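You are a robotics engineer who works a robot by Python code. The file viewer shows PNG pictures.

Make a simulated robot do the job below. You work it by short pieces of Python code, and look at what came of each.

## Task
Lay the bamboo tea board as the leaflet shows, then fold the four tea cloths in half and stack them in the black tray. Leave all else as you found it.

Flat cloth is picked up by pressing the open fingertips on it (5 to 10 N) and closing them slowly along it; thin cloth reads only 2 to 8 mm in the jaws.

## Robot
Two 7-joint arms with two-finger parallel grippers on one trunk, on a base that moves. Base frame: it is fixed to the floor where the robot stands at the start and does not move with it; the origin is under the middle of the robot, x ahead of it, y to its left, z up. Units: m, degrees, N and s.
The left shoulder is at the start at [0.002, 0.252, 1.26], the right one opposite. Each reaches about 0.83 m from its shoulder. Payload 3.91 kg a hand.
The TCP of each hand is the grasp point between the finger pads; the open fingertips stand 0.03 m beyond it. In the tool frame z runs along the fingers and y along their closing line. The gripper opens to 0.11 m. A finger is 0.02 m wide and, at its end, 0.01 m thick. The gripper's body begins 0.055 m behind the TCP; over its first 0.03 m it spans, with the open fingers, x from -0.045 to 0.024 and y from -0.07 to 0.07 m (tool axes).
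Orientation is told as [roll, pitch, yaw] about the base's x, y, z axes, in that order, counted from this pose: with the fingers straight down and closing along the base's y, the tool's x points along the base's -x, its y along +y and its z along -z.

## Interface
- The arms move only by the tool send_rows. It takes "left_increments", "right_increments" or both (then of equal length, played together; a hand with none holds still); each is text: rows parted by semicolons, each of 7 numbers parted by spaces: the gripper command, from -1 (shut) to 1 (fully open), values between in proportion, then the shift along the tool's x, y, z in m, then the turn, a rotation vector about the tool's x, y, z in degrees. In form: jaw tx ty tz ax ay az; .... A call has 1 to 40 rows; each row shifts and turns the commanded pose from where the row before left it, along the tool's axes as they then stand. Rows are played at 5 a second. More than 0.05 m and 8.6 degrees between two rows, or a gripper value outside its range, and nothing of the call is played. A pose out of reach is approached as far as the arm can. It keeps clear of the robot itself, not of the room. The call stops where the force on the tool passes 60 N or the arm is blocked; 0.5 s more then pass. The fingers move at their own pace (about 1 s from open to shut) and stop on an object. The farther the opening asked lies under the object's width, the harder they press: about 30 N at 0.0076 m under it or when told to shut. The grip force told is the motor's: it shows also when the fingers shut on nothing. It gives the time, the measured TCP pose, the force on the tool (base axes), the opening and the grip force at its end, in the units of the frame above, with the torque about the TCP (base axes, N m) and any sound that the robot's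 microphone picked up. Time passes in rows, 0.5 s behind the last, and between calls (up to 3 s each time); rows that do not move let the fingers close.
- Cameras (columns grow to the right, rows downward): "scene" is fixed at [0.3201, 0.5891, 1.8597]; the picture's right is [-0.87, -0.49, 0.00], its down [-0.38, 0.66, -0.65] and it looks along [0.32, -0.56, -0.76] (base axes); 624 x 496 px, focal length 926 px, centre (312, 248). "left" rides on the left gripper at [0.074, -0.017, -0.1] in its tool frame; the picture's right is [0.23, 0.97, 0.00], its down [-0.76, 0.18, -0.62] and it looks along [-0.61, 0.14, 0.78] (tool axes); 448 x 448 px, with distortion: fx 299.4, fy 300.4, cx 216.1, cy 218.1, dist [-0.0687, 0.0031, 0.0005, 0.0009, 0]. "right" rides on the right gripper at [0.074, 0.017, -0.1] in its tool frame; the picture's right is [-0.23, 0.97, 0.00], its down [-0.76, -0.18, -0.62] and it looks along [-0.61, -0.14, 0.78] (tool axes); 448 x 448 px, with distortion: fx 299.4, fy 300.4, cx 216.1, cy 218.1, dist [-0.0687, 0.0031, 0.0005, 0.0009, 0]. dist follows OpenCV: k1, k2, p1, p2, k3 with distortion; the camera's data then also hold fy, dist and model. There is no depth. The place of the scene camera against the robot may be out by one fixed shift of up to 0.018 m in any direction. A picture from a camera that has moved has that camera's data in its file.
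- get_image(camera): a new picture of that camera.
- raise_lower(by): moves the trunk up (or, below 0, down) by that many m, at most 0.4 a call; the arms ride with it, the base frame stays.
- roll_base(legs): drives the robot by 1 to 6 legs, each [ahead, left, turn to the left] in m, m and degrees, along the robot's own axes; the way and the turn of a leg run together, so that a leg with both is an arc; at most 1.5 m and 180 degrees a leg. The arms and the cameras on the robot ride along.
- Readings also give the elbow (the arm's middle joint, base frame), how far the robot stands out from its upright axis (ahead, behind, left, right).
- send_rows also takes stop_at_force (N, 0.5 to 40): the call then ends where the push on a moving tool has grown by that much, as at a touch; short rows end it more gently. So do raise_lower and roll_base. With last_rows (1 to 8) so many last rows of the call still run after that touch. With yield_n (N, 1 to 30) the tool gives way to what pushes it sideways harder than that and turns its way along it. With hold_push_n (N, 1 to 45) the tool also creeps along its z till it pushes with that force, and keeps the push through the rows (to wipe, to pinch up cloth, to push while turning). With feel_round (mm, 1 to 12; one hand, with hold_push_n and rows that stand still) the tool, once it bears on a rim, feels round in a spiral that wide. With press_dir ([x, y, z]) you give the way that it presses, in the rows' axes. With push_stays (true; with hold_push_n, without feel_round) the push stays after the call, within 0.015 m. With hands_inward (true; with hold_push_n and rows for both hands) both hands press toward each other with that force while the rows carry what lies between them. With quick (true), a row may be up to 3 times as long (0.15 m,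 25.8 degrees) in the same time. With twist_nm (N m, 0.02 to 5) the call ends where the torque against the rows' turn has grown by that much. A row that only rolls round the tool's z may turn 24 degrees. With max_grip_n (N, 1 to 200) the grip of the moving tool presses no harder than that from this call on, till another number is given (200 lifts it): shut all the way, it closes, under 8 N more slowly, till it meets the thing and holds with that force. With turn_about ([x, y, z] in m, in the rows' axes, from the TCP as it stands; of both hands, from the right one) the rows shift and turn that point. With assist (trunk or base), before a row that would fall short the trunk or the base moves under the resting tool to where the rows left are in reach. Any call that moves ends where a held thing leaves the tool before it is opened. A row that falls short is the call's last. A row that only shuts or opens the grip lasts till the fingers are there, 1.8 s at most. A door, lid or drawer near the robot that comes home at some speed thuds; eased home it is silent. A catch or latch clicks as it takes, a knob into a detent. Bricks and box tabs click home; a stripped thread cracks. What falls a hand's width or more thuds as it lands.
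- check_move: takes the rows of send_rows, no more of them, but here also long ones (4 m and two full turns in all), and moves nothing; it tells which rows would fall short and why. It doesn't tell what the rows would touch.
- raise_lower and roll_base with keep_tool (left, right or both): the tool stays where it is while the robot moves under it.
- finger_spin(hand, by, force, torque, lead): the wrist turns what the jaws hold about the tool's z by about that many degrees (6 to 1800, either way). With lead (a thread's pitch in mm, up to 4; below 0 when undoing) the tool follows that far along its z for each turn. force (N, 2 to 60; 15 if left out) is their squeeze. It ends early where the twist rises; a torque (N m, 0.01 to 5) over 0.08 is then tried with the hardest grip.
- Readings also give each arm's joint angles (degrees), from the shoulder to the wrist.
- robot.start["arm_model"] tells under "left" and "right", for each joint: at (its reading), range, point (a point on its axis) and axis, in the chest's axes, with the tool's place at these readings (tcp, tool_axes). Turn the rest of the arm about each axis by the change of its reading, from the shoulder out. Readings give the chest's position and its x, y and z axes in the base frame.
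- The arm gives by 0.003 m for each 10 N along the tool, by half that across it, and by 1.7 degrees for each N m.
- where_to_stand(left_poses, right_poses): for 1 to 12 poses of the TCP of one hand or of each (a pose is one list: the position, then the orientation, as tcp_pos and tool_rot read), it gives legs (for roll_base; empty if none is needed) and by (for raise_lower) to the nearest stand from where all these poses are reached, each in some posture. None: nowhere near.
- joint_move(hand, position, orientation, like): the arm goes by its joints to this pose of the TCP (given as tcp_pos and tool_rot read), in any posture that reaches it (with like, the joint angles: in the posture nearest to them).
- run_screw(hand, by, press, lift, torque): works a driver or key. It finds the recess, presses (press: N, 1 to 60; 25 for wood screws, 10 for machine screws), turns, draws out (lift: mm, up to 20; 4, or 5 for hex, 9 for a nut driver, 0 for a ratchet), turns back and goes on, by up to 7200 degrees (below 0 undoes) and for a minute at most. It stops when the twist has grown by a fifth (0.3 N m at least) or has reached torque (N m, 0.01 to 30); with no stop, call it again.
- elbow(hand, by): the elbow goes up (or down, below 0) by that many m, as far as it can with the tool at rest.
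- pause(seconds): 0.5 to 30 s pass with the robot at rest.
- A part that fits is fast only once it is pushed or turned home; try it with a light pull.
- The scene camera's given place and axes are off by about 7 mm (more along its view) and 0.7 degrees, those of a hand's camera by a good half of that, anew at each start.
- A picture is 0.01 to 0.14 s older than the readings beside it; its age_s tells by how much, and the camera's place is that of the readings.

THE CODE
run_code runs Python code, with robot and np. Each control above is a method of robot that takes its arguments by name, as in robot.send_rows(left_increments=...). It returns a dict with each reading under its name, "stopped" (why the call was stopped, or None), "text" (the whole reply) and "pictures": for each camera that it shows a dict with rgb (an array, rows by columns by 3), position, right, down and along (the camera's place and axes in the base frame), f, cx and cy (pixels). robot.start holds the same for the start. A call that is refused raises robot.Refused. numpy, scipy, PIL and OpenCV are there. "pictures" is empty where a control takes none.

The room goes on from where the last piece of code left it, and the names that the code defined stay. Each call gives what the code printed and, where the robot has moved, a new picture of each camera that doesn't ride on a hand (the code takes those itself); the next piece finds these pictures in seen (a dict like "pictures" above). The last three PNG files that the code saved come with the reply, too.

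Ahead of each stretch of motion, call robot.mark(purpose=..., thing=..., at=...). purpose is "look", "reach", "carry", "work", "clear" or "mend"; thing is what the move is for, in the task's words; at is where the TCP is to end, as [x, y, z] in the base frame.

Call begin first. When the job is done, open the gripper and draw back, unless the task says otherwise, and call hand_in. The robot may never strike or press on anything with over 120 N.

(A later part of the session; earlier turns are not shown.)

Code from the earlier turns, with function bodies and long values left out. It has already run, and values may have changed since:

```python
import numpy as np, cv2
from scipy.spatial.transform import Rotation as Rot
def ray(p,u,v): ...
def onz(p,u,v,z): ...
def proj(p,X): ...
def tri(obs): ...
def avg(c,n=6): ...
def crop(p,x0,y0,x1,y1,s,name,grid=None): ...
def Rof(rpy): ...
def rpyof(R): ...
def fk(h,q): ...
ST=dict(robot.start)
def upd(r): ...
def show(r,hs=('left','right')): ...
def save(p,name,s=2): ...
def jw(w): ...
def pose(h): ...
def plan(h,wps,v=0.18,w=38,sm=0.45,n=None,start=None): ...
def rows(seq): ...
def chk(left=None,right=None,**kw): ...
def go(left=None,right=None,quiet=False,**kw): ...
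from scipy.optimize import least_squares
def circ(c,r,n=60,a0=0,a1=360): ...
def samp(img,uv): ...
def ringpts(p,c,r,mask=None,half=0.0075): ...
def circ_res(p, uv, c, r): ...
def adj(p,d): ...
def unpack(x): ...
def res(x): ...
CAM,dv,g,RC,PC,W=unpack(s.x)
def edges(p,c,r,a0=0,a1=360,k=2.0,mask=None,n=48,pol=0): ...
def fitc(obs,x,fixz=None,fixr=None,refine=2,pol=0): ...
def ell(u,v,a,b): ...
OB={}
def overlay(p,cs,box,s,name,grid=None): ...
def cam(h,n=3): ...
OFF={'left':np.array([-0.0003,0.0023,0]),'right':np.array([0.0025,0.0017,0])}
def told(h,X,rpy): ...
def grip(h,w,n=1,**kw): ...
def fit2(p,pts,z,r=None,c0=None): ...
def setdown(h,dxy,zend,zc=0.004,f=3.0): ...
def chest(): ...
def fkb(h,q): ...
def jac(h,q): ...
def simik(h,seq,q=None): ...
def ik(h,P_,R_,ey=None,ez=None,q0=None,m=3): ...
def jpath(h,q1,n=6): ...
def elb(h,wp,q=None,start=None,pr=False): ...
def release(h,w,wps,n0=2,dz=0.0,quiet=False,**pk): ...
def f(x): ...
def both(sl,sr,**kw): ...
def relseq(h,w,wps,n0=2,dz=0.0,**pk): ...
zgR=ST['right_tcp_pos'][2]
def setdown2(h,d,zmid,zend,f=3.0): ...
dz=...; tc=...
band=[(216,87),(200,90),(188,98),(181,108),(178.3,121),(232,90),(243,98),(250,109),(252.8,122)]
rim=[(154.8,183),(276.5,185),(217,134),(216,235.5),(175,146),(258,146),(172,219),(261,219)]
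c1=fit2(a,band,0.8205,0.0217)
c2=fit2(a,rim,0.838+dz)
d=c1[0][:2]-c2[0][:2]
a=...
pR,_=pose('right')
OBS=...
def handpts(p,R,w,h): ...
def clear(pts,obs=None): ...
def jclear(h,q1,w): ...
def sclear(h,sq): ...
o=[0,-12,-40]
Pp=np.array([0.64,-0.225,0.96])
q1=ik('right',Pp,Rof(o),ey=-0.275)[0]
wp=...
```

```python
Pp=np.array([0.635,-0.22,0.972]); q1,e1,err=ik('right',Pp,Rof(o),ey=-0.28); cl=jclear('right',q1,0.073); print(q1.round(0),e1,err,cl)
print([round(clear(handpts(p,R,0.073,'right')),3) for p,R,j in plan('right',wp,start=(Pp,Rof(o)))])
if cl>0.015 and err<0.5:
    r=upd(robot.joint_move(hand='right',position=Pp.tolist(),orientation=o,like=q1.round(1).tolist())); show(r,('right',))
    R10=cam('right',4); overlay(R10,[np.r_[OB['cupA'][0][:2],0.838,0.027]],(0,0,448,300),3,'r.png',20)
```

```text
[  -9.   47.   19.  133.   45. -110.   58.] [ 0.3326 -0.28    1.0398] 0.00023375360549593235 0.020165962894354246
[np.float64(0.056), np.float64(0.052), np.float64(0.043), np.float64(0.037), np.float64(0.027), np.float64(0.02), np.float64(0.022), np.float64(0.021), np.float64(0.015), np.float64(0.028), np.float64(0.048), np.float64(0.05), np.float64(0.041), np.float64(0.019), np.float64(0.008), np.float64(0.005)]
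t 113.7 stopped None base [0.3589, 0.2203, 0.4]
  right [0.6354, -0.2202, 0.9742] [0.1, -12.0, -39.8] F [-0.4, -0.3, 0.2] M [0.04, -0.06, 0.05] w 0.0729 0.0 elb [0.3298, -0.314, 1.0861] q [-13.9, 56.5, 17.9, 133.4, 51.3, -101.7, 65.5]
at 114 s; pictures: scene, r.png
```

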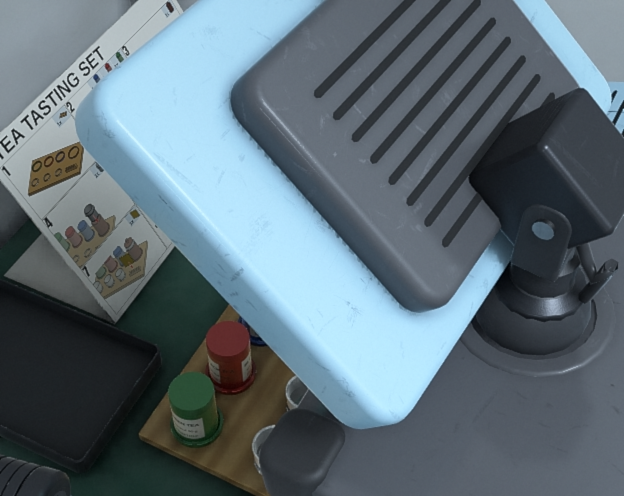

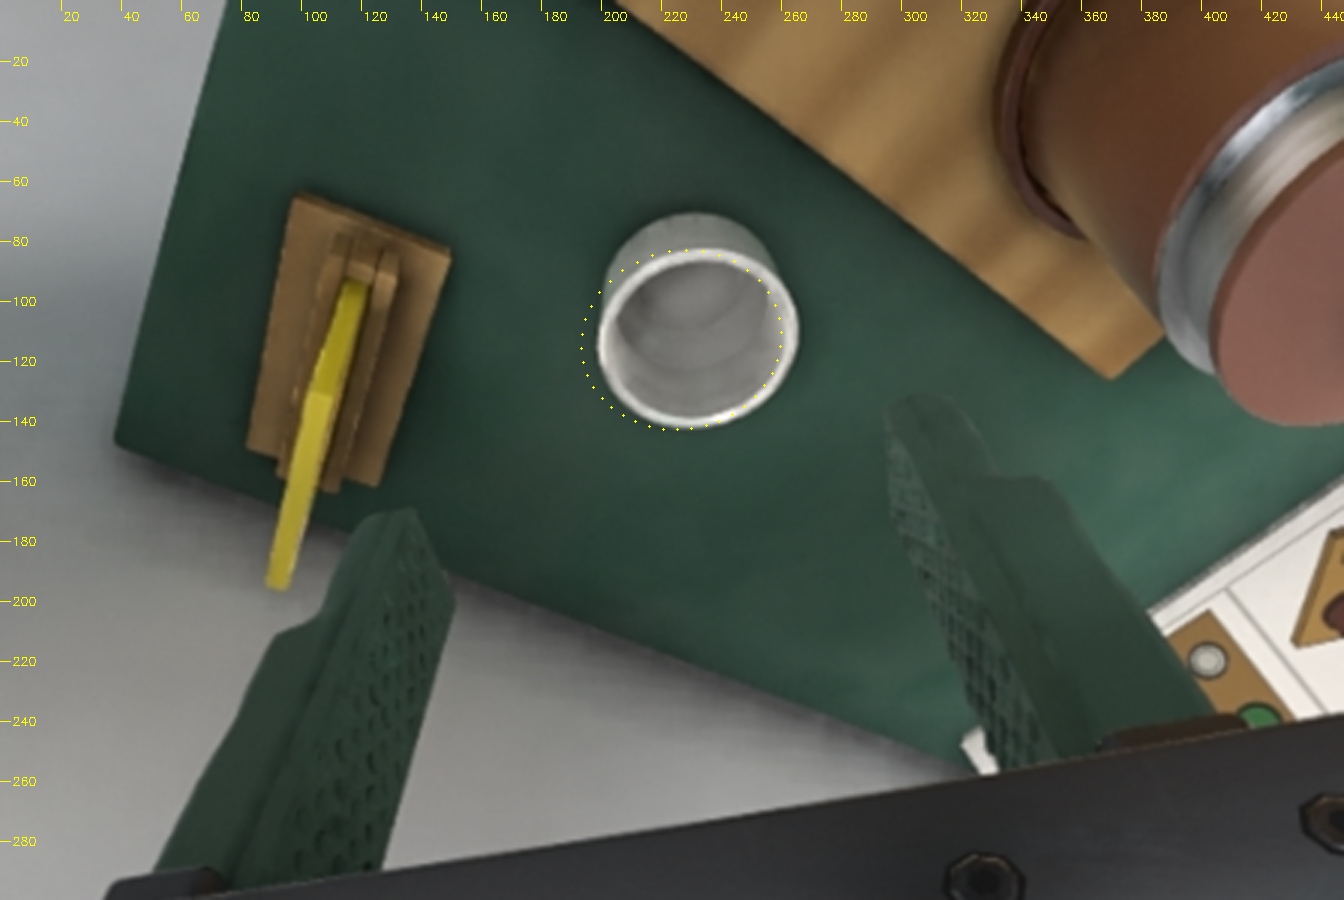

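```python
cA=fit2(R10,[(198.7,113),(265.7,109),(233,82),(230,143),(209,91),(256,90),(208,134),(255,133)],0.838)[0]; print(cA)
o=[0,-12,-40]; g=told('right',[cA[0],cA[1],0.850],o); o2=[0,-12,-20]
t=told('right',[RC['w3'][0]+0.002,RC['w3'][1],0.892],o2)
w1=[(g+[-0.004,0.003,0.045],o,0.073),(g,None,None,0.08)]
w2=[(g+[0,0,0.05],None,None),([0.625,-0.17,0.912],[0,-12,-30],None),([t[0]-0.003,t[1]-0.01,0.91],o2,None),(t,None,None,0.1)]
E,Q=elb('right',w1+w2); print(chk(right=w1+w2)); print([round(float(clear(handpts(p,R,0.06,'right'))),3) for p,R,j in plan('right',w1+w2)])
if E[:,1].min()>-0.32:
    r=go(right=w1); r=grip('right',0,max_grip_n=12)
    if 0.048<ST['right_gripper_width']<0.057:
        zgR=ST['right_tcp_pos'][2]
        robot.mark(purpose='carry',thing='tea cup',at=[t[0],t[1],zgR+0.016])
        r=go(right=w2)
        a=cam('right',4); dz=a['tcp'][2]-zgR; tc=a['tcp']+a['R']@OFF['right']
        overlay(a,[np.r_[tc[:2],0.838+dz,0.027],np.r_[RC['w3'][:2],0.8205,0.0217]],(125,40,310,235),7,'a.png',10); save(a,'c.png')
```

```text
[ 0.6741 -0.2379  0.0273]
right elbow y -0.314 -0.236 z min 0.997 err 0.0 qend [   5.   40.  -29.  138.   25. -105.   67.] elb end [ 0.3848 -0.2356  0.9972]
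['every row is in reach']
[0.063, 0.059, 0.049, 0.043, 0.032, 0.021, 0.02, 0.021, 0.034, 0.028, 0.026, 0.036, 0.052, 0.051, 0.041, 0.027, 0.025]
t 115.5 stopped None base [0.3588, 0.2203, 0.4]
  right [0.6749, -0.2406, 0.851] [0.2, -12.4, -40.3] F [-0.5, 0.1, 0.7] M [-0.01, -0.05, 0.05] w 0.0729 0.0 elb [0.3441, -0.2889, 1.0479] q [-6.9, 50.7, 0.1, 113.1, 38.3, -84.8, 58.7]
  | right joints allow a turn about the tool's z of: [180.0, -250.0]
t 117.7 stopped None base [0.3589, 0.2203, 0.4]
  right [0.675, -0.2406, 0.8511] [0.2, -12.4, -40.3] F [-1.5, 0.0, 3.0] M [0.01, -0.06, 0.05] w 0.0519 11.5 elb [0.3441, -0.2889, 1.0479] q [-6.9, 50.7, 0.1, 113.1, 38.3, -84.8, 58.7]
  | right joints allow a turn about the tool's z of: [180.0, -250.0]
t 120.2 stopped None base [0.3588, 0.2203, 0.4]
  right [0.6232, -0.0297, 0.8921] [-0.1, -11.8, -20.2] F [-0.3, 0.0, 0.1] M [0.01, -0.02, 0.03] w 0.0519 10.8 elb [0.382, -0.231, 0.9928] q [5.0, 39.3, -27.9, 137.4, 24.0, -106.2, 66.4]
  | right joints allow a turn about the tool's z of: [130.0, -280.0]
at 120 s; pictures: scene, a.png, c.png
```

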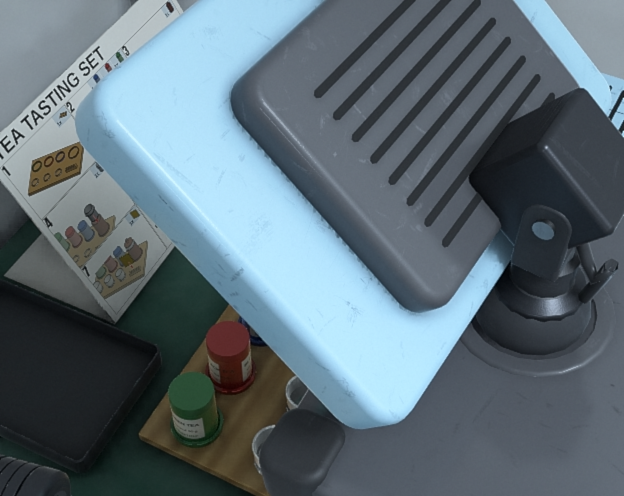

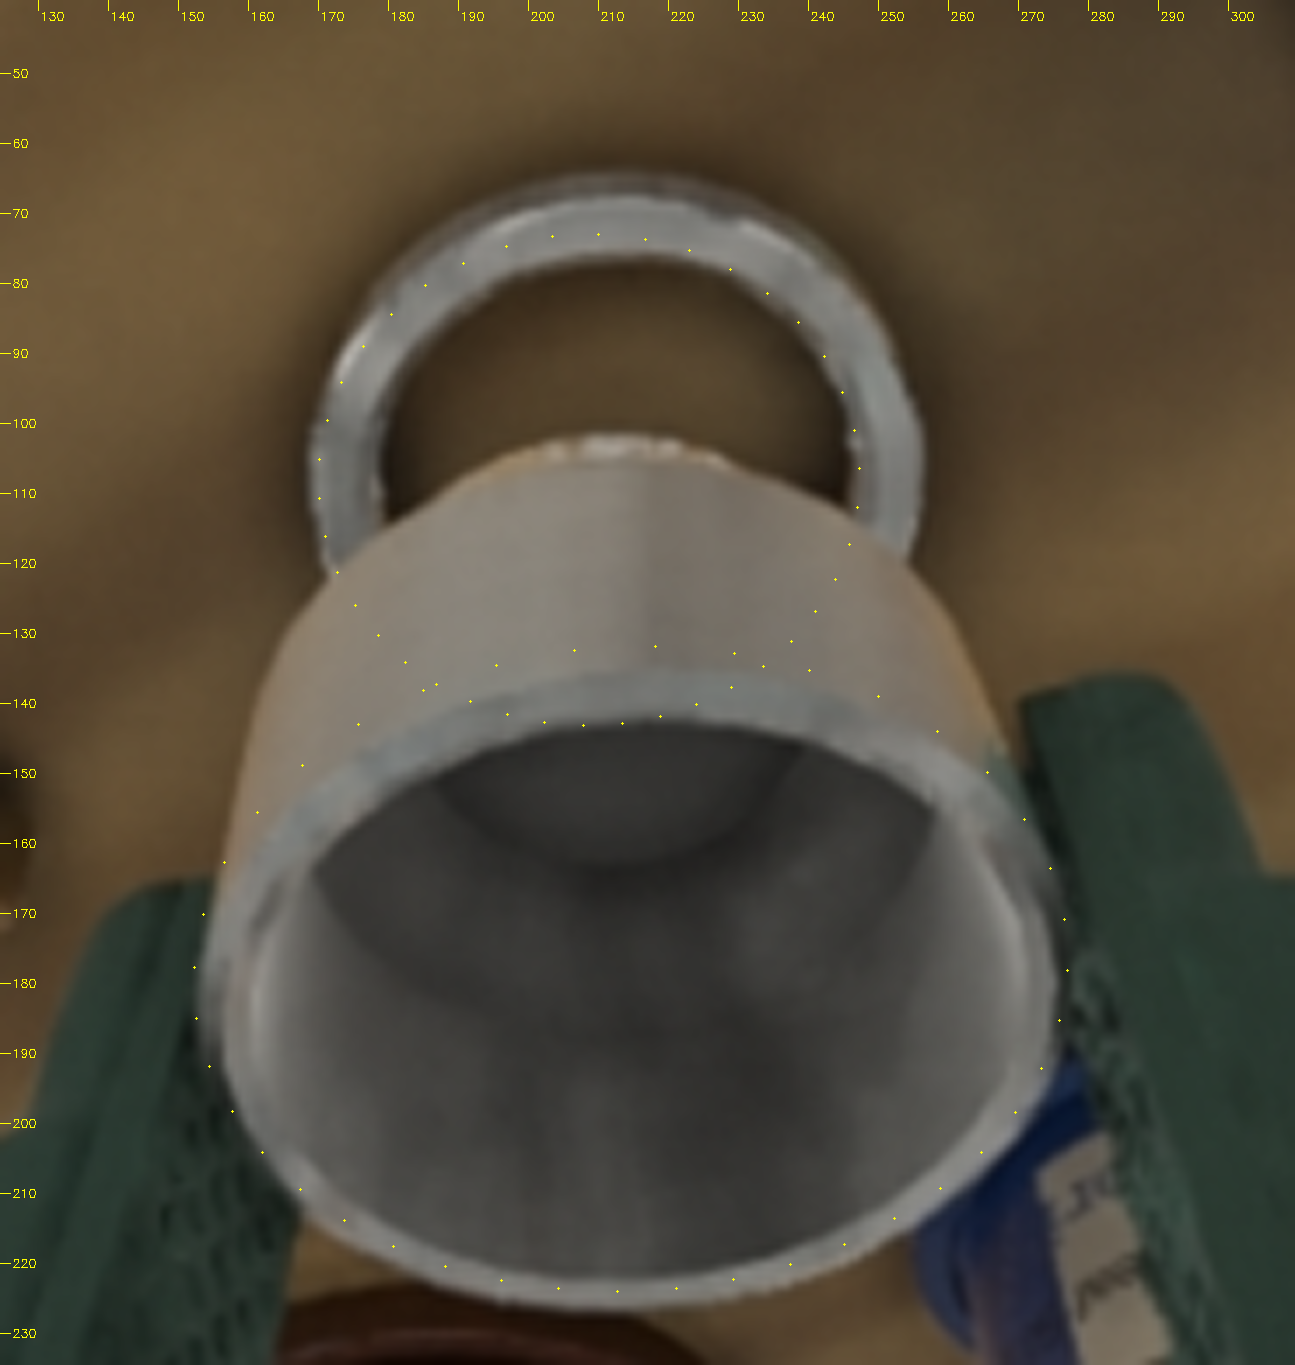

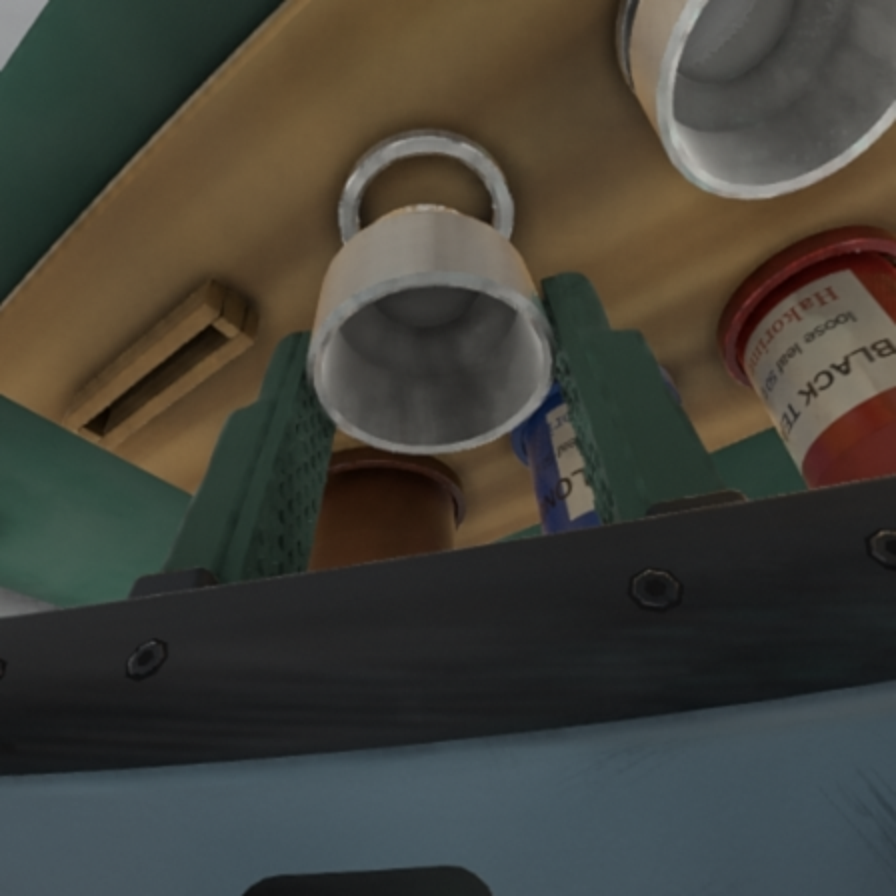

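```python
band=[(213,70),(198,72.7),(186,80),(177,91.5),(173.7,107),(228,73),(240,81),(248.5,92),(251.5,106)]
rim=[(153,181),(275.8,179),(218,135),(213,226.7),(174,148),(258,146.5),(172,215),(256,214)]
c1=fit2(a,band,0.8205,0.0217); c1f=fit2(a,band,0.8205); c2=fit2(a,rim,0.838+dz); print(c1,c1f,c2,tc)
d=c1f[0][:2]-c2[0][:2]; print(d)
if np.linalg.norm(d)<0.005:
    r=setdown2('right',d,zgR+0.025,zgR+0.010)
    a=cam('right',4); save(a,'c.png'); print(a['tcp'][2]-zgR)
```

```text
(array([ 0.6198, -0.025 ,  0.0217]), 0.12) (array([ 0.6198, -0.025 ,  0.0217]), 0.12) (array([ 0.623 , -0.0282,  0.0272]), 0.24) [ 0.6215 -0.0273  0.8916]
[-0.0032  0.0032]
t 122.4 stopped stopped in row 8 (right hand): the force on the tool changed by as much as was asked; the commanded pose now lies on the row's line, as far along as the tool got base [0.3588, 0.2203, 0.4]
  right [0.62, -0.0273, 0.8716] [-0.1, -11.8, -20.2] F [-0.4, 0.1, 0.0] M [-0.01, -0.05, 0.02] w 0.0519 10.8 elb [0.3731, -0.2289, 0.9919] q [3.1, 39.1, -29.3, 135.2, 21.4, -102.6, 66.1]
  | right joints allow a turn about the tool's z of: [130.0, -280.0]
  | stopped in row 8 (right hand): the force on the tool changed by as much as was asked; the commanded pose now lies on the row's line, as far along as the tool got
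0.020500000000000074
at 122 s; pictures: scene, c.png
```

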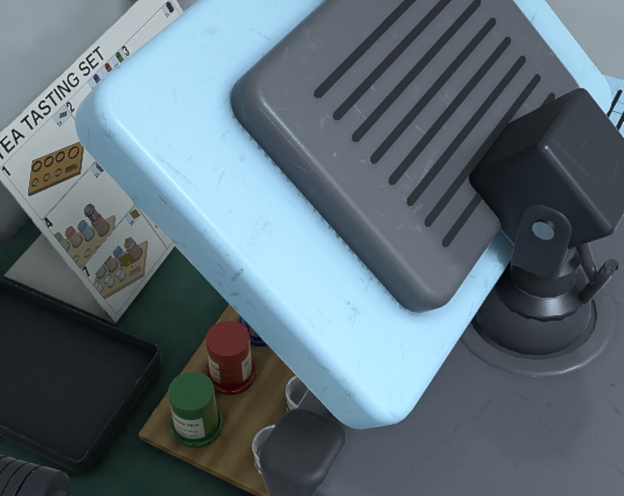

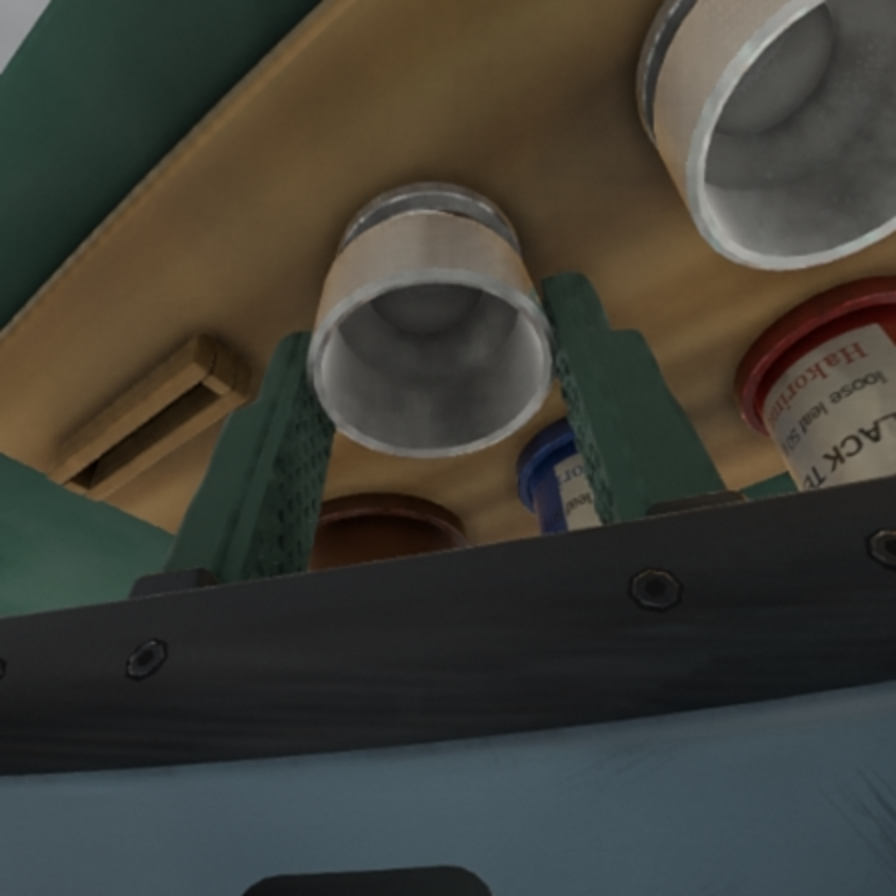

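```python
a=cam('right',8); 
im=a['rgb'].astype(float); im=np.clip((im/255)**0.75*300,0,255).astype(np.uint8); aa=dict(a); aa['rgb']=im
overlay(aa,[],(150,80,280,170),10,'a.png',10); overlay(aa,[],(300,0,448,150),8,'b.png',10)
```

```text
at 122 s; pictures: a.png, b.png
```

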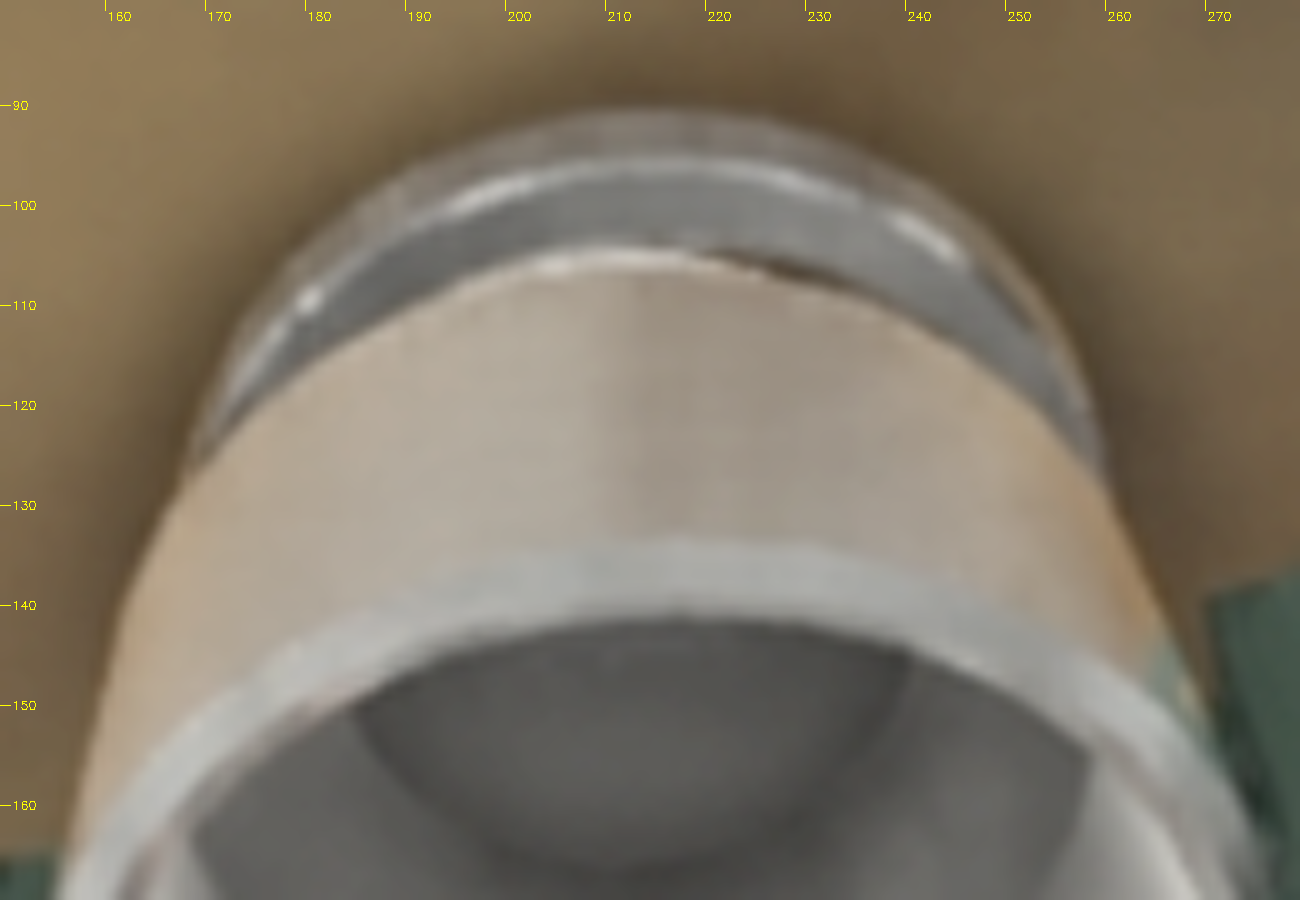

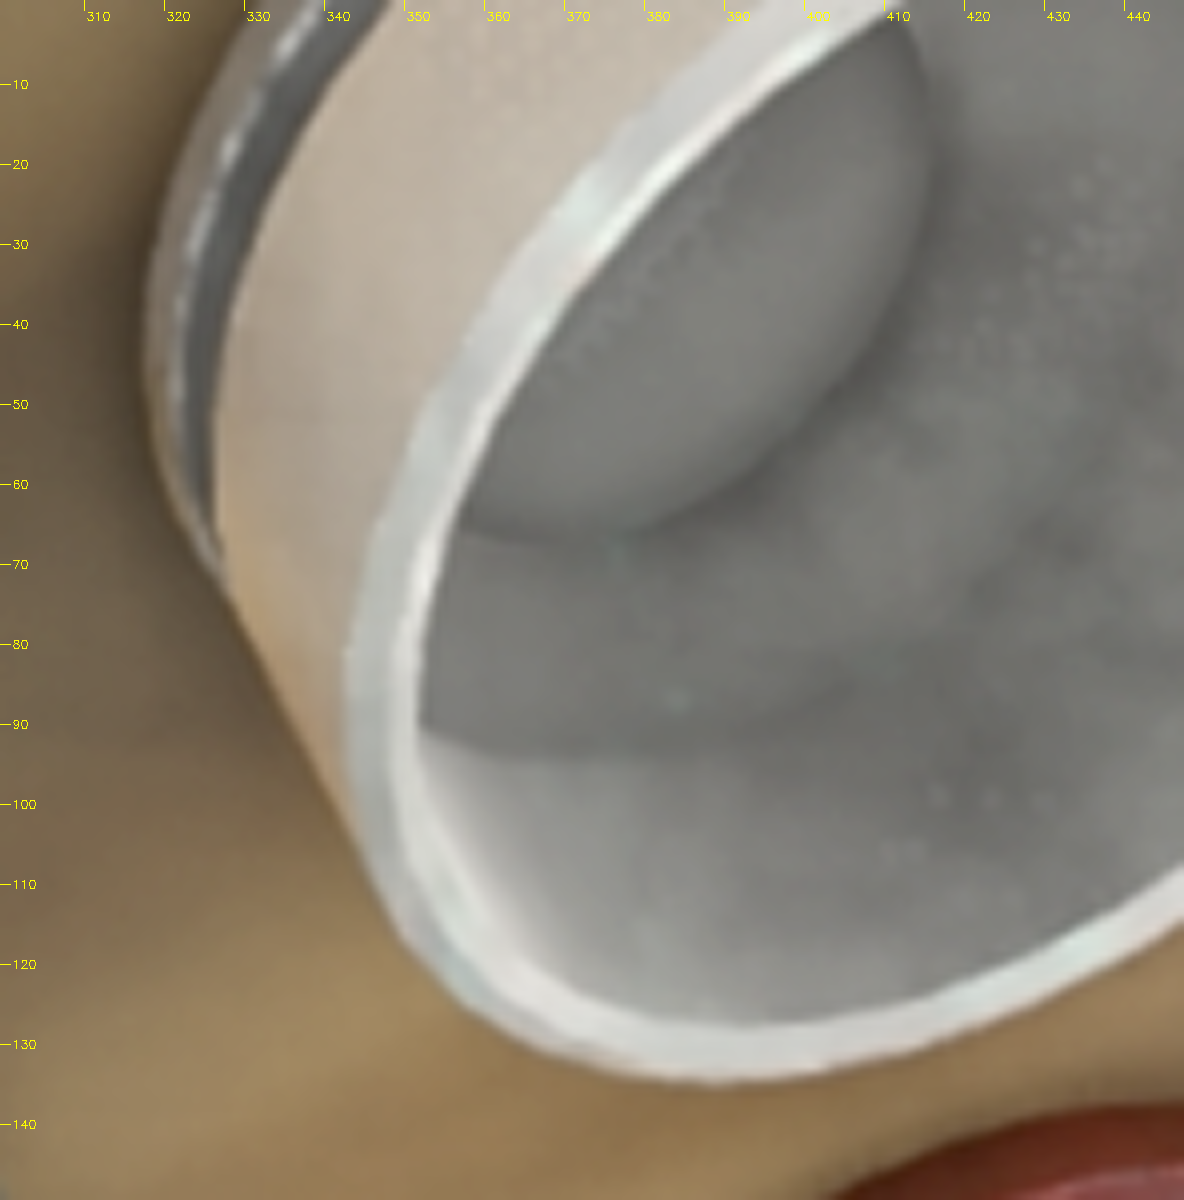

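```python
def fit5(p,pts,x0,r):
    pts=np.array(pts,float); a_=np.radians(np.arange(0,360,2))
    def f(x):
        Rm=Rot.from_rotvec([x[3],x[4],0]).as_matrix(); Q=proj(p,x[:3]+r*np.stack([np.cos(a_),np.sin(a_),0*a_],1)@Rm.T)
        B=np.roll(Q,-1,0); i=np.argmin(((pts[:,None]-((Q+B)/2)[None])**2).sum(2),1); t=B[i]-Q[i]; t/=np.linalg.norm(t,axis=1,keepdims=True); e=pts-Q[i]
        return e[:,0]*t[:,1]-e[:,1]*t[:,0]
    s=least_squares(f,np.r_[x0,0,0],x_scale=[.01,.01,.01,.1,.1]); return s.x[:3],np.degrees(s.x[3:]).round(1),round(float(np.std(s.fun)),2)
overlay(aa,[],(145,125,285,240),9,'a.png',10)
rim2=[(342.5,85),(346,65),(354,47),(368,25),(391,0),(346,108),(358,125),(375,133.5),(390,135),(410,131.5),(430,124),(447,114)]
print('cup2',fit5(a,rim2,[.615,.058,.855],0.027))
rim3=[(153,181),(275.8,179),(220,133.3),(200,135.5),(180,143.3),(165,154.5),(240,135.8),(258,145),(213,228.3)]
print('cup3',fit5(a,rim3,[.62,-.025,.856],0.027))
ringo=[(215,95),(197,98.5),(181,108),(172,120),(230,97),(244,103.5),(254,114)]
print('ring3',fit2(a,ringo,0.8215),fit2(a,ringo,0.8215,0.0237))
ring2o=[(320.5,45),(322.5,29),(328,16),(336,3),(321.5,57)]
print('ring2',fit2(a,ring2o,0.8215,0.0237,c0=[.615,.058]))
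```

```text
cup2 (array([0.6146, 0.0607, 0.8562]), array([-2.1,  0.2]), 0.25)
cup3 (array([ 0.6196, -0.026 ,  0.8584]), array([-3.9, -1.3]), 0.2)
ring3 (array([ 0.6203, -0.0251,  0.0237]), 0.05) (array([ 0.6203, -0.025 ,  0.0237]), 0.05)
ring2 (array([0.6156, 0.0594, 0.0237]), 0.13)
at 122 s; pictures: a.png
```

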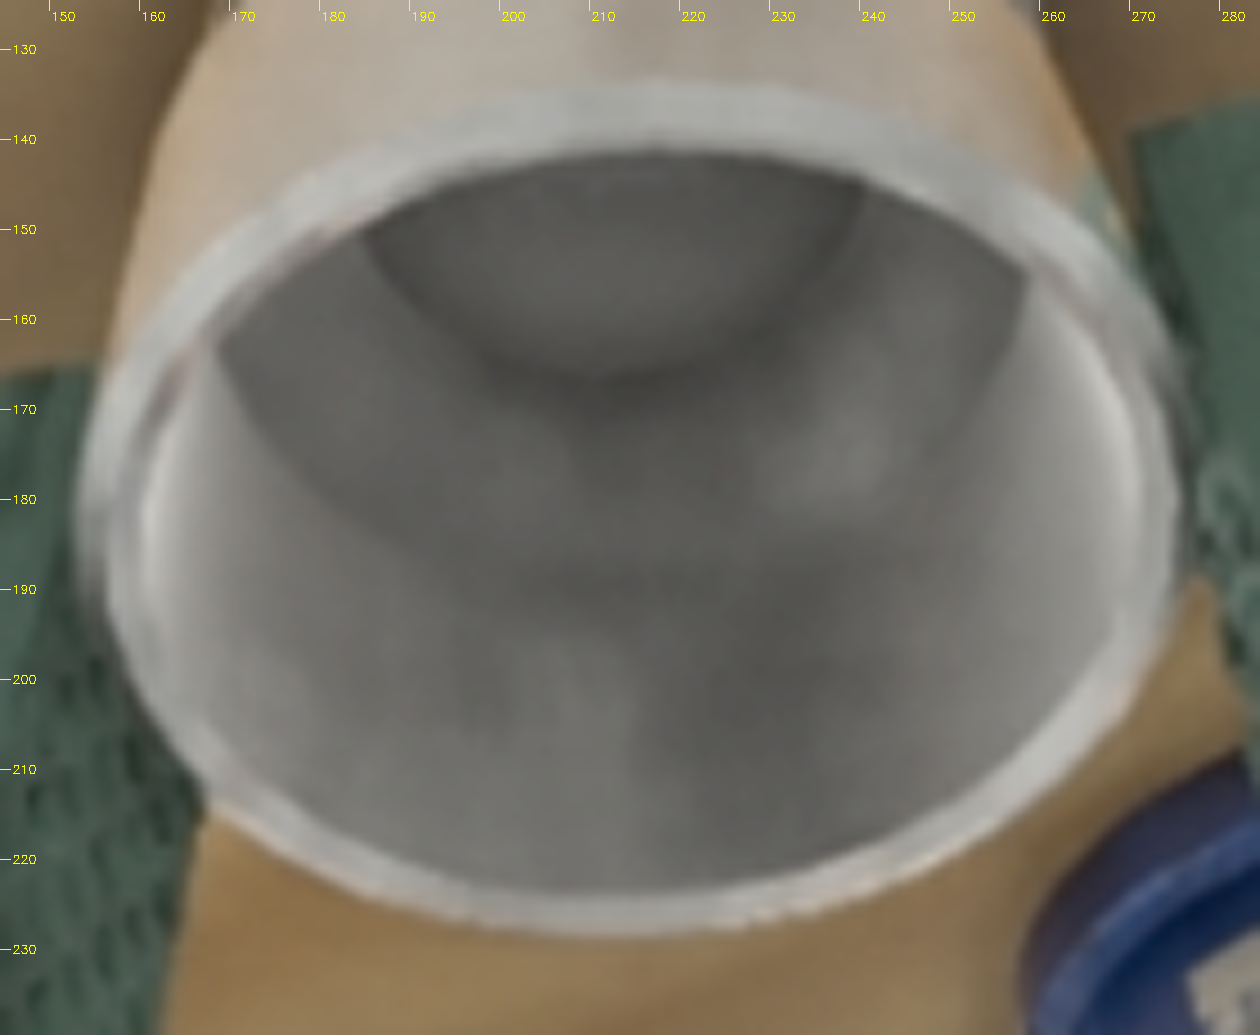

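```python
robot.mark(purpose='mend',thing='tea cup',at=[0.6187,-0.0251,0.868])
r=setdown('right',(-0.0013,0.0022),0.861,zc=-0.0003)
a=cam('right',8); print(a['tcp'][2]-zgR)
aa=dict(a); aa['rgb']=np.clip((a['rgb']/255)**0.75*300,0,255).astype(np.uint8)
overlay(aa,[],(145,80,285,240),8,'a.png',10)
```

```text
t 123.7 stopped stopped in row 4 (right hand): the force on the tool changed by as much as was asked; the commanded pose now lies on the row's line, as far along as the tool got base [0.3588, 0.2203, 0.4]
  right [0.6192, -0.0253, 0.8731] [-0.1, -11.8, -20.2] F [-0.2, -0.3, -0.3] M [0.04, -0.02, 0.03] w 0.0519 11.4 elb [0.3738, -0.228, 0.9909] q [3.2, 38.8, -29.5, 135.5, 21.2, -103.1, 66.3]
  | right joints allow a turn about the tool's z of: [130.0, -280.0]
  | stopped in row 4 (right hand): the force on the tool changed by as much as was asked; the commanded pose now lies on the row's line, as far along as the tool got
0.02200000000000002
at 124 s; pictures: scene, a.png
```

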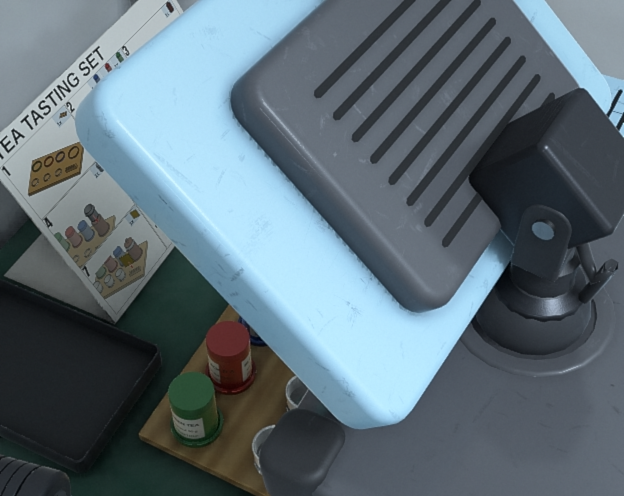

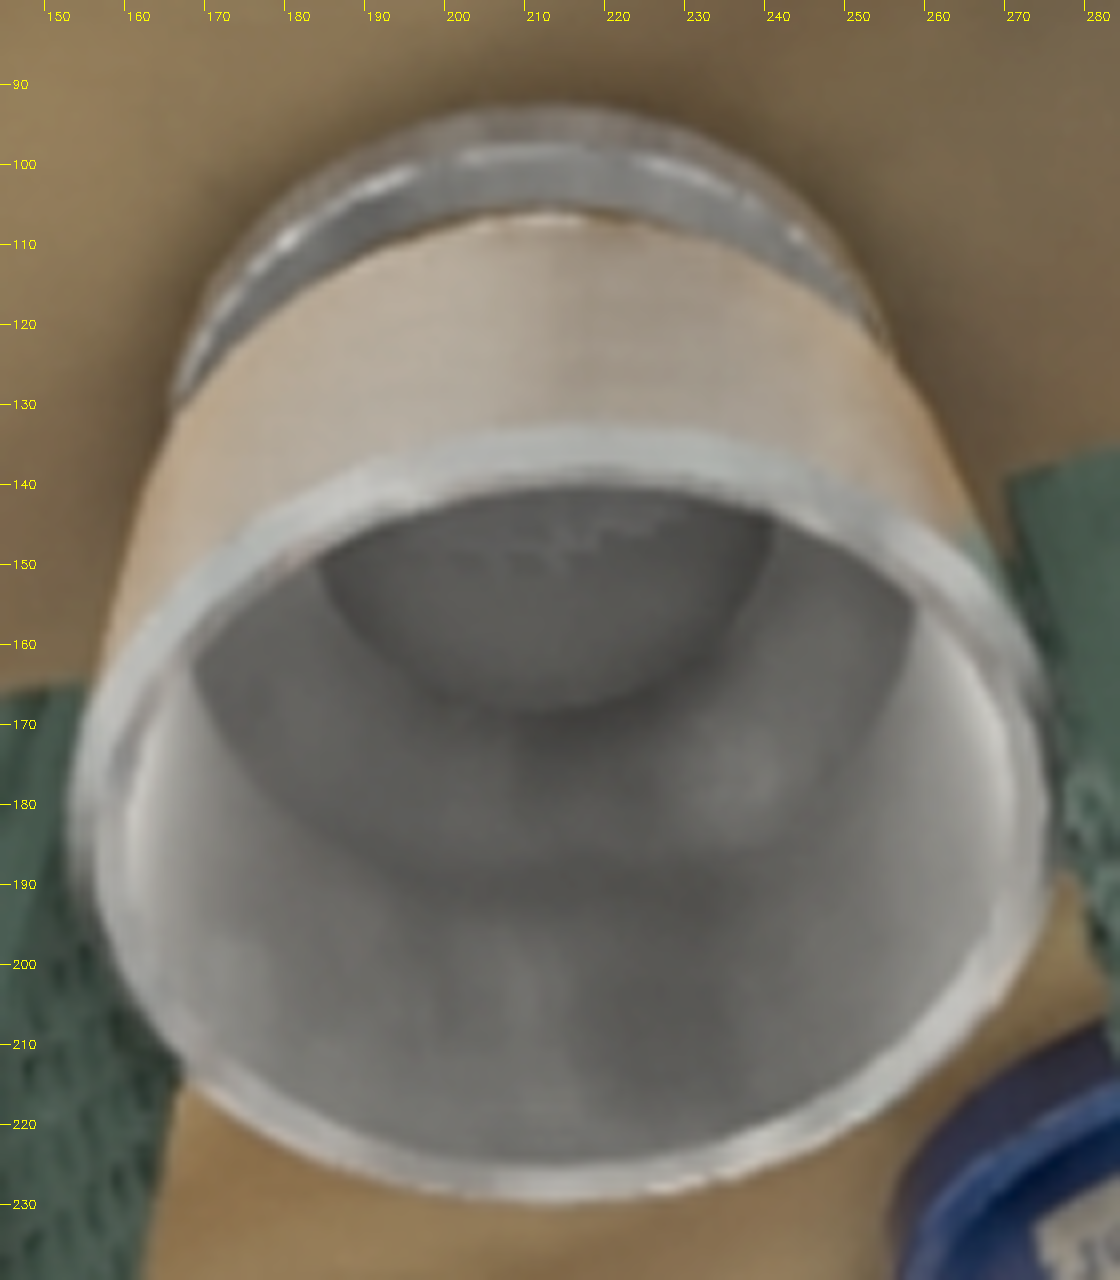

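```python
robot.mark(purpose='mend',thing='tea cup',at=[0.6172,-0.0247,0.868])
p,R=pose('right'); q=p+[-0.0021,0.0007,0]
seq=[(p,R,-1),(q,R,-1),(q,R,-1)]+[(np.r_[q[:2],z],R,-1) for z in np.linspace(q[2],0.861,7)[1:]]
r=upd(robot.send_rows(right_increments=';'.join(rows(seq)),stop_at_force=4)); show(r,('right',))
a=cam('right',8); print(a['tcp'][2]-zgR)
aa=dict(a); aa['rgb']=np.clip((a['rgb']/255)**0.75*300,0,255).astype(np.uint8)
overlay(aa,[],(145,80,285,240),8,'a.png',10)
```

```text
t 125.4 stopped stopped in row 6 (right hand): the force on the tool changed by as much as was asked; the commanded pose now lies on the row's line, as far along as the tool got base [0.3588, 0.2203, 0.4]
  right [0.6167, -0.0244, 0.8697] [-0.1, -11.8, -20.2] F [-0.1, 0.0, 1.1] M [0.01, -0.03, 0.02] w 0.0519 11.2 elb [0.371, -0.2279, 0.9909] q [2.6, 38.8, -29.8, 135.4, 20.6, -102.5, 66.4]
  | right joints allow a turn about the tool's z of: [130.0, -280.0]
  | stopped in row 6 (right hand): the force on the tool changed by as much as was asked; the commanded pose now lies on the row's line, as far along as the tool got
0.01860000000000006
at 125 s; pictures: scene, a.png
```

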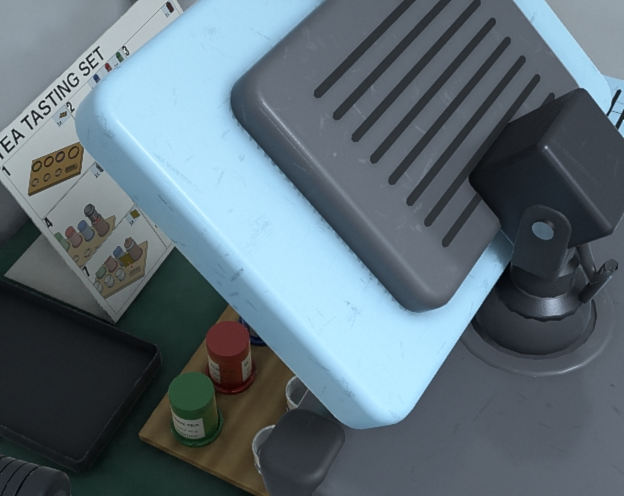

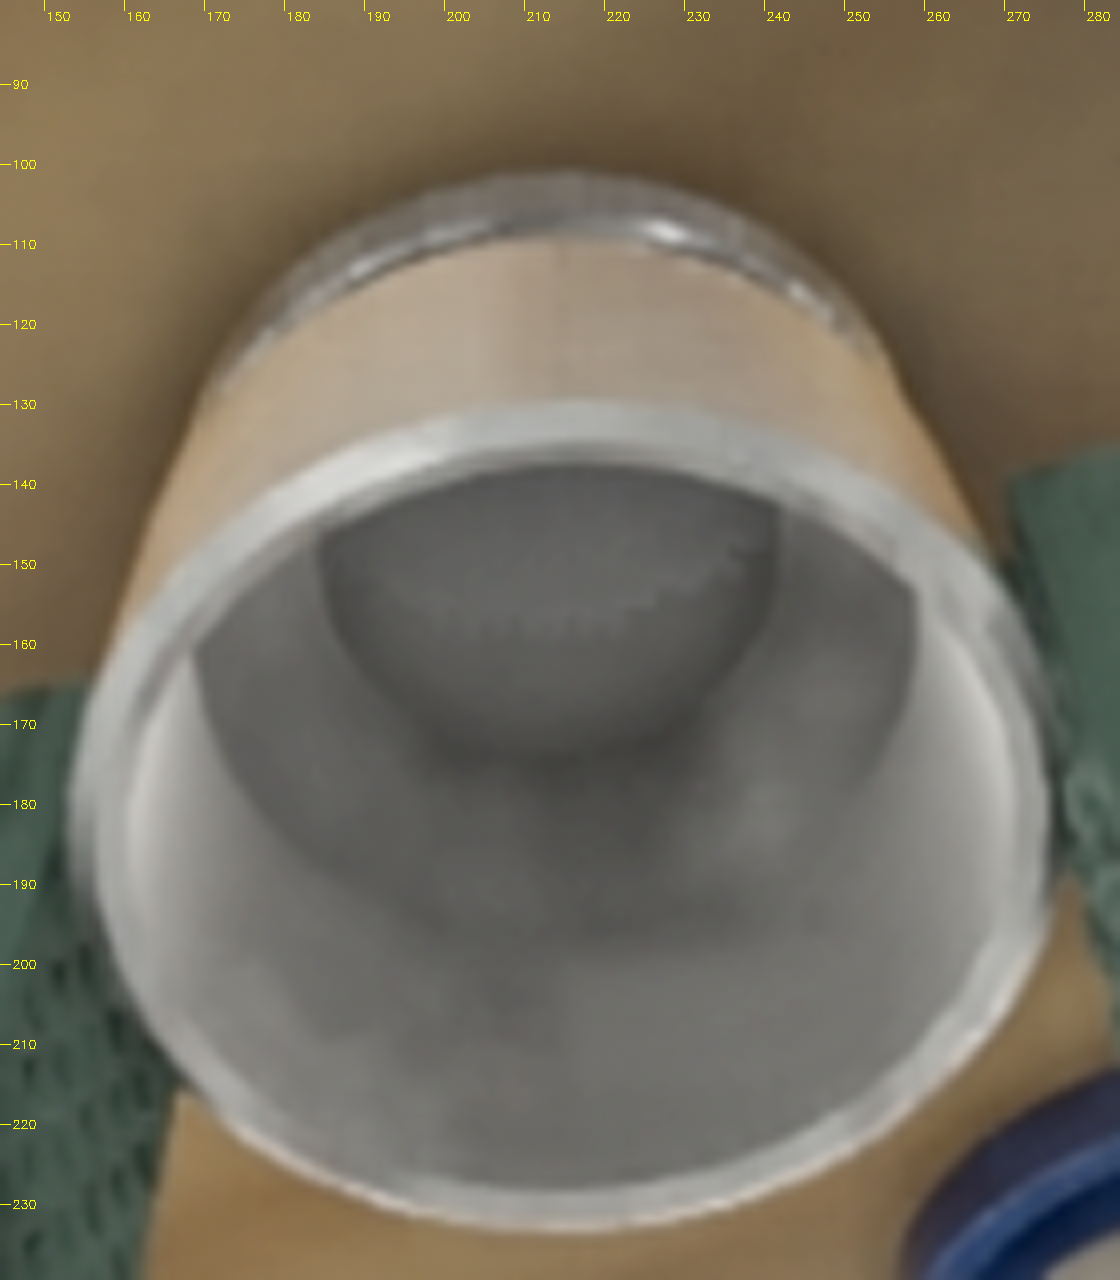

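```python
p,R=pose('right'); fwd=np.array([np.cos(np.radians(-20)),np.sin(np.radians(-20)),0]); lat=np.array([-fwd[1],fwd[0],0])
foot=p+R@OFF['right']+fwd*0.0065+[0,0,-0.049]
def about(p,R,c,ax,deg):
    Q=Rot.from_rotvec(np.array(ax)*np.radians(deg)).as_matrix(); return c+Q@(p-c),Q@R
seq=[(p,R,-1),(p+[0,0,0.0025],R,-1)]
for k in (1,2,3):
    p2,R2_=about(p,R,foot,lat,6.5*k/3); seq.append((p2+[0,0,0.0035+0.0003*k]-fwd*0.0016*k/3,R2_,-1))
seq.append(seq[-1])
robot.mark(purpose='mend',thing='tea cup',at=(seq[-1][0]-[0,0,0.007]).tolist())
r=upd(robot.send_rows(right_increments=';'.join(rows(seq)))); show(r,('right',))
a=cam('right',8); print(a['tcp'][2]-zgR)
aa=dict(a); aa['rgb']=np.clip((a['rgb']/255)**0.75*300,0,255).astype(np.uint8)
overlay(aa,[],(145,80,285,240),8,'a.png',10)
```

```text
t 126.6 stopped None base [0.3589, 0.2203, 0.4]
  right [0.6205, -0.0255, 0.8748] [0.1, -5.3, -19.9] F [-0.1, -0.1, -0.5] M [0.02, -0.01, 0.01] w 0.0519 11.1 elb [0.385, -0.2239, 0.9879] q [5.4, 37.7, -26.9, 133.0, 29.3, -106.5, 64.5]
  | right joints allow a turn about the tool's z of: [130.0, -270.0]
0.023700000000000054
at 127 s; pictures: scene, a.png
```

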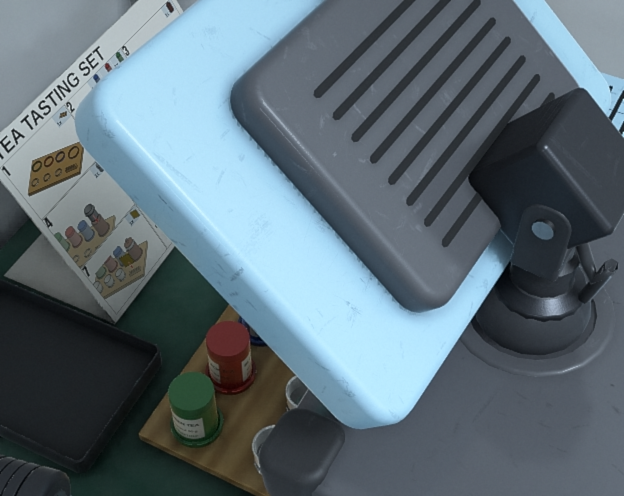

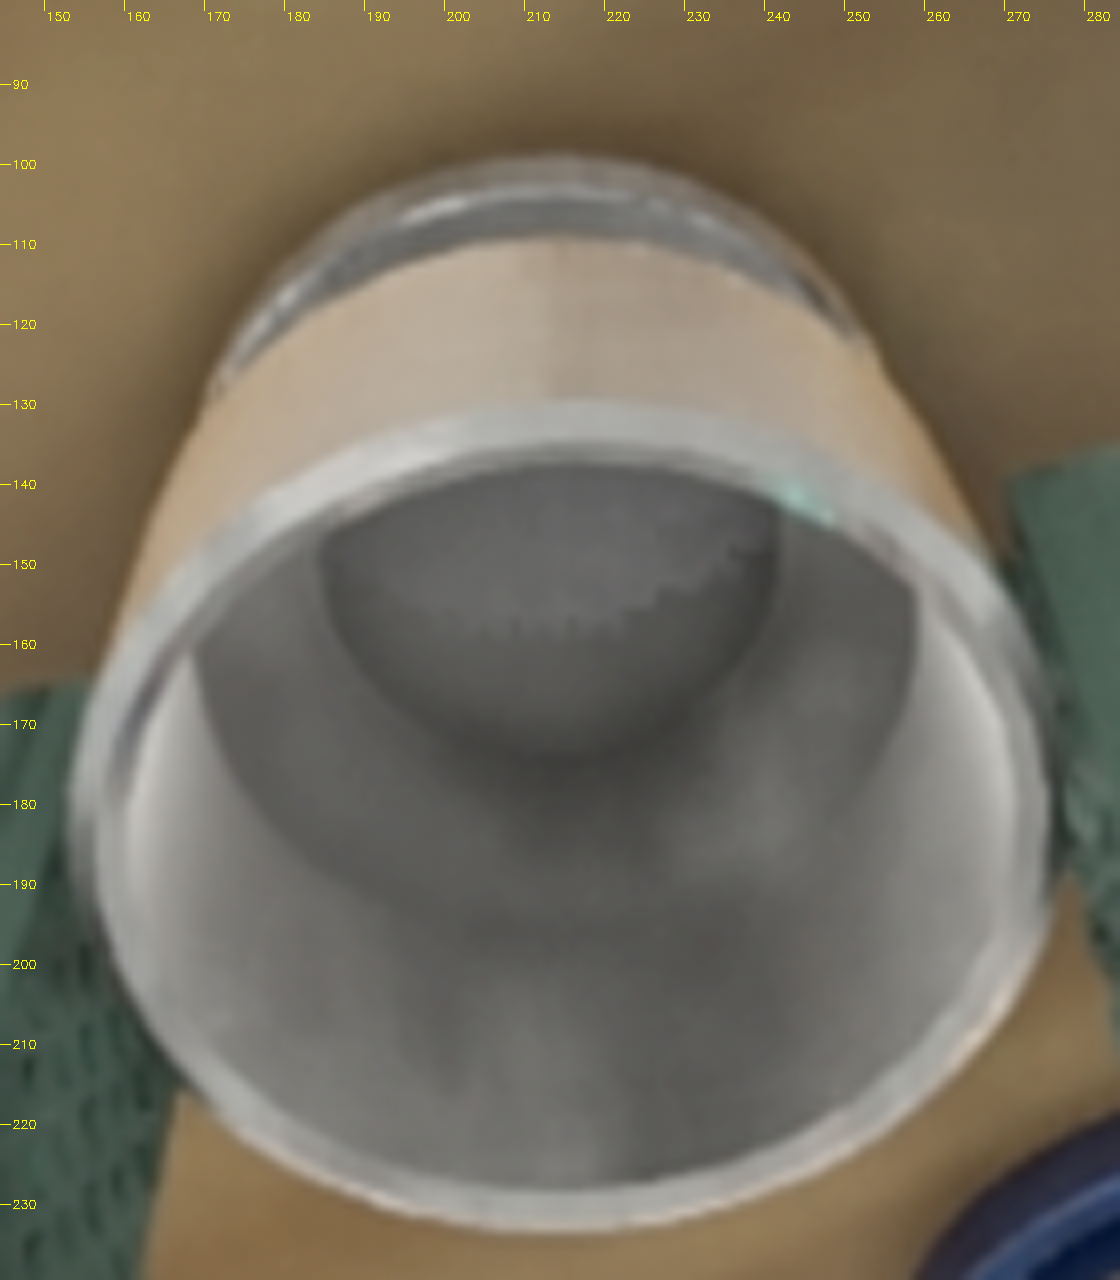

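```python
p,R=pose('right')
seq=[(p,R,-1)]+[(np.r_[p[:2],z],R,-1) for z in np.linspace(p[2],0.861,7)[1:]]
r=upd(robot.send_rows(right_increments=';'.join(rows(seq)),stop_at_force=3)); show(r,('right',))
a=cam('right',8); print(a['tcp'][2]-zgR)
aa=dict(a); aa['rgb']=np.clip((a['rgb']/255)**0.75*300,0,255).astype(np.uint8)
overlay(aa,[],(145,80,285,240),8,'a.png',10)
```

```text
t 128.0 stopped stopped in row 5 (right hand): the force on the tool changed by as much as was asked; the commanded pose now lies on the row's line, as far along as the tool got base [0.3589, 0.2203, 0.4]
  right [0.6213, -0.0259, 0.8683] [0.0, -5.4, -19.9] F [0.0, -0.6, 0.3] M [0.02, -0.09, 0.01] w 0.0519 11.0 elb [0.3829, -0.2232, 0.9879] q [5.1, 37.6, -27.2, 132.0, 28.7, -105.4, 64.2]
  | right joints allow a turn about the tool's z of: [150.0, -270.0]
  | stopped in row 5 (right hand): the force on the tool changed by as much as was asked; the commanded pose now lies on the row's line, as far along as the tool got
0.017199999999999993
at 128 s; pictures: scene, a.png
```

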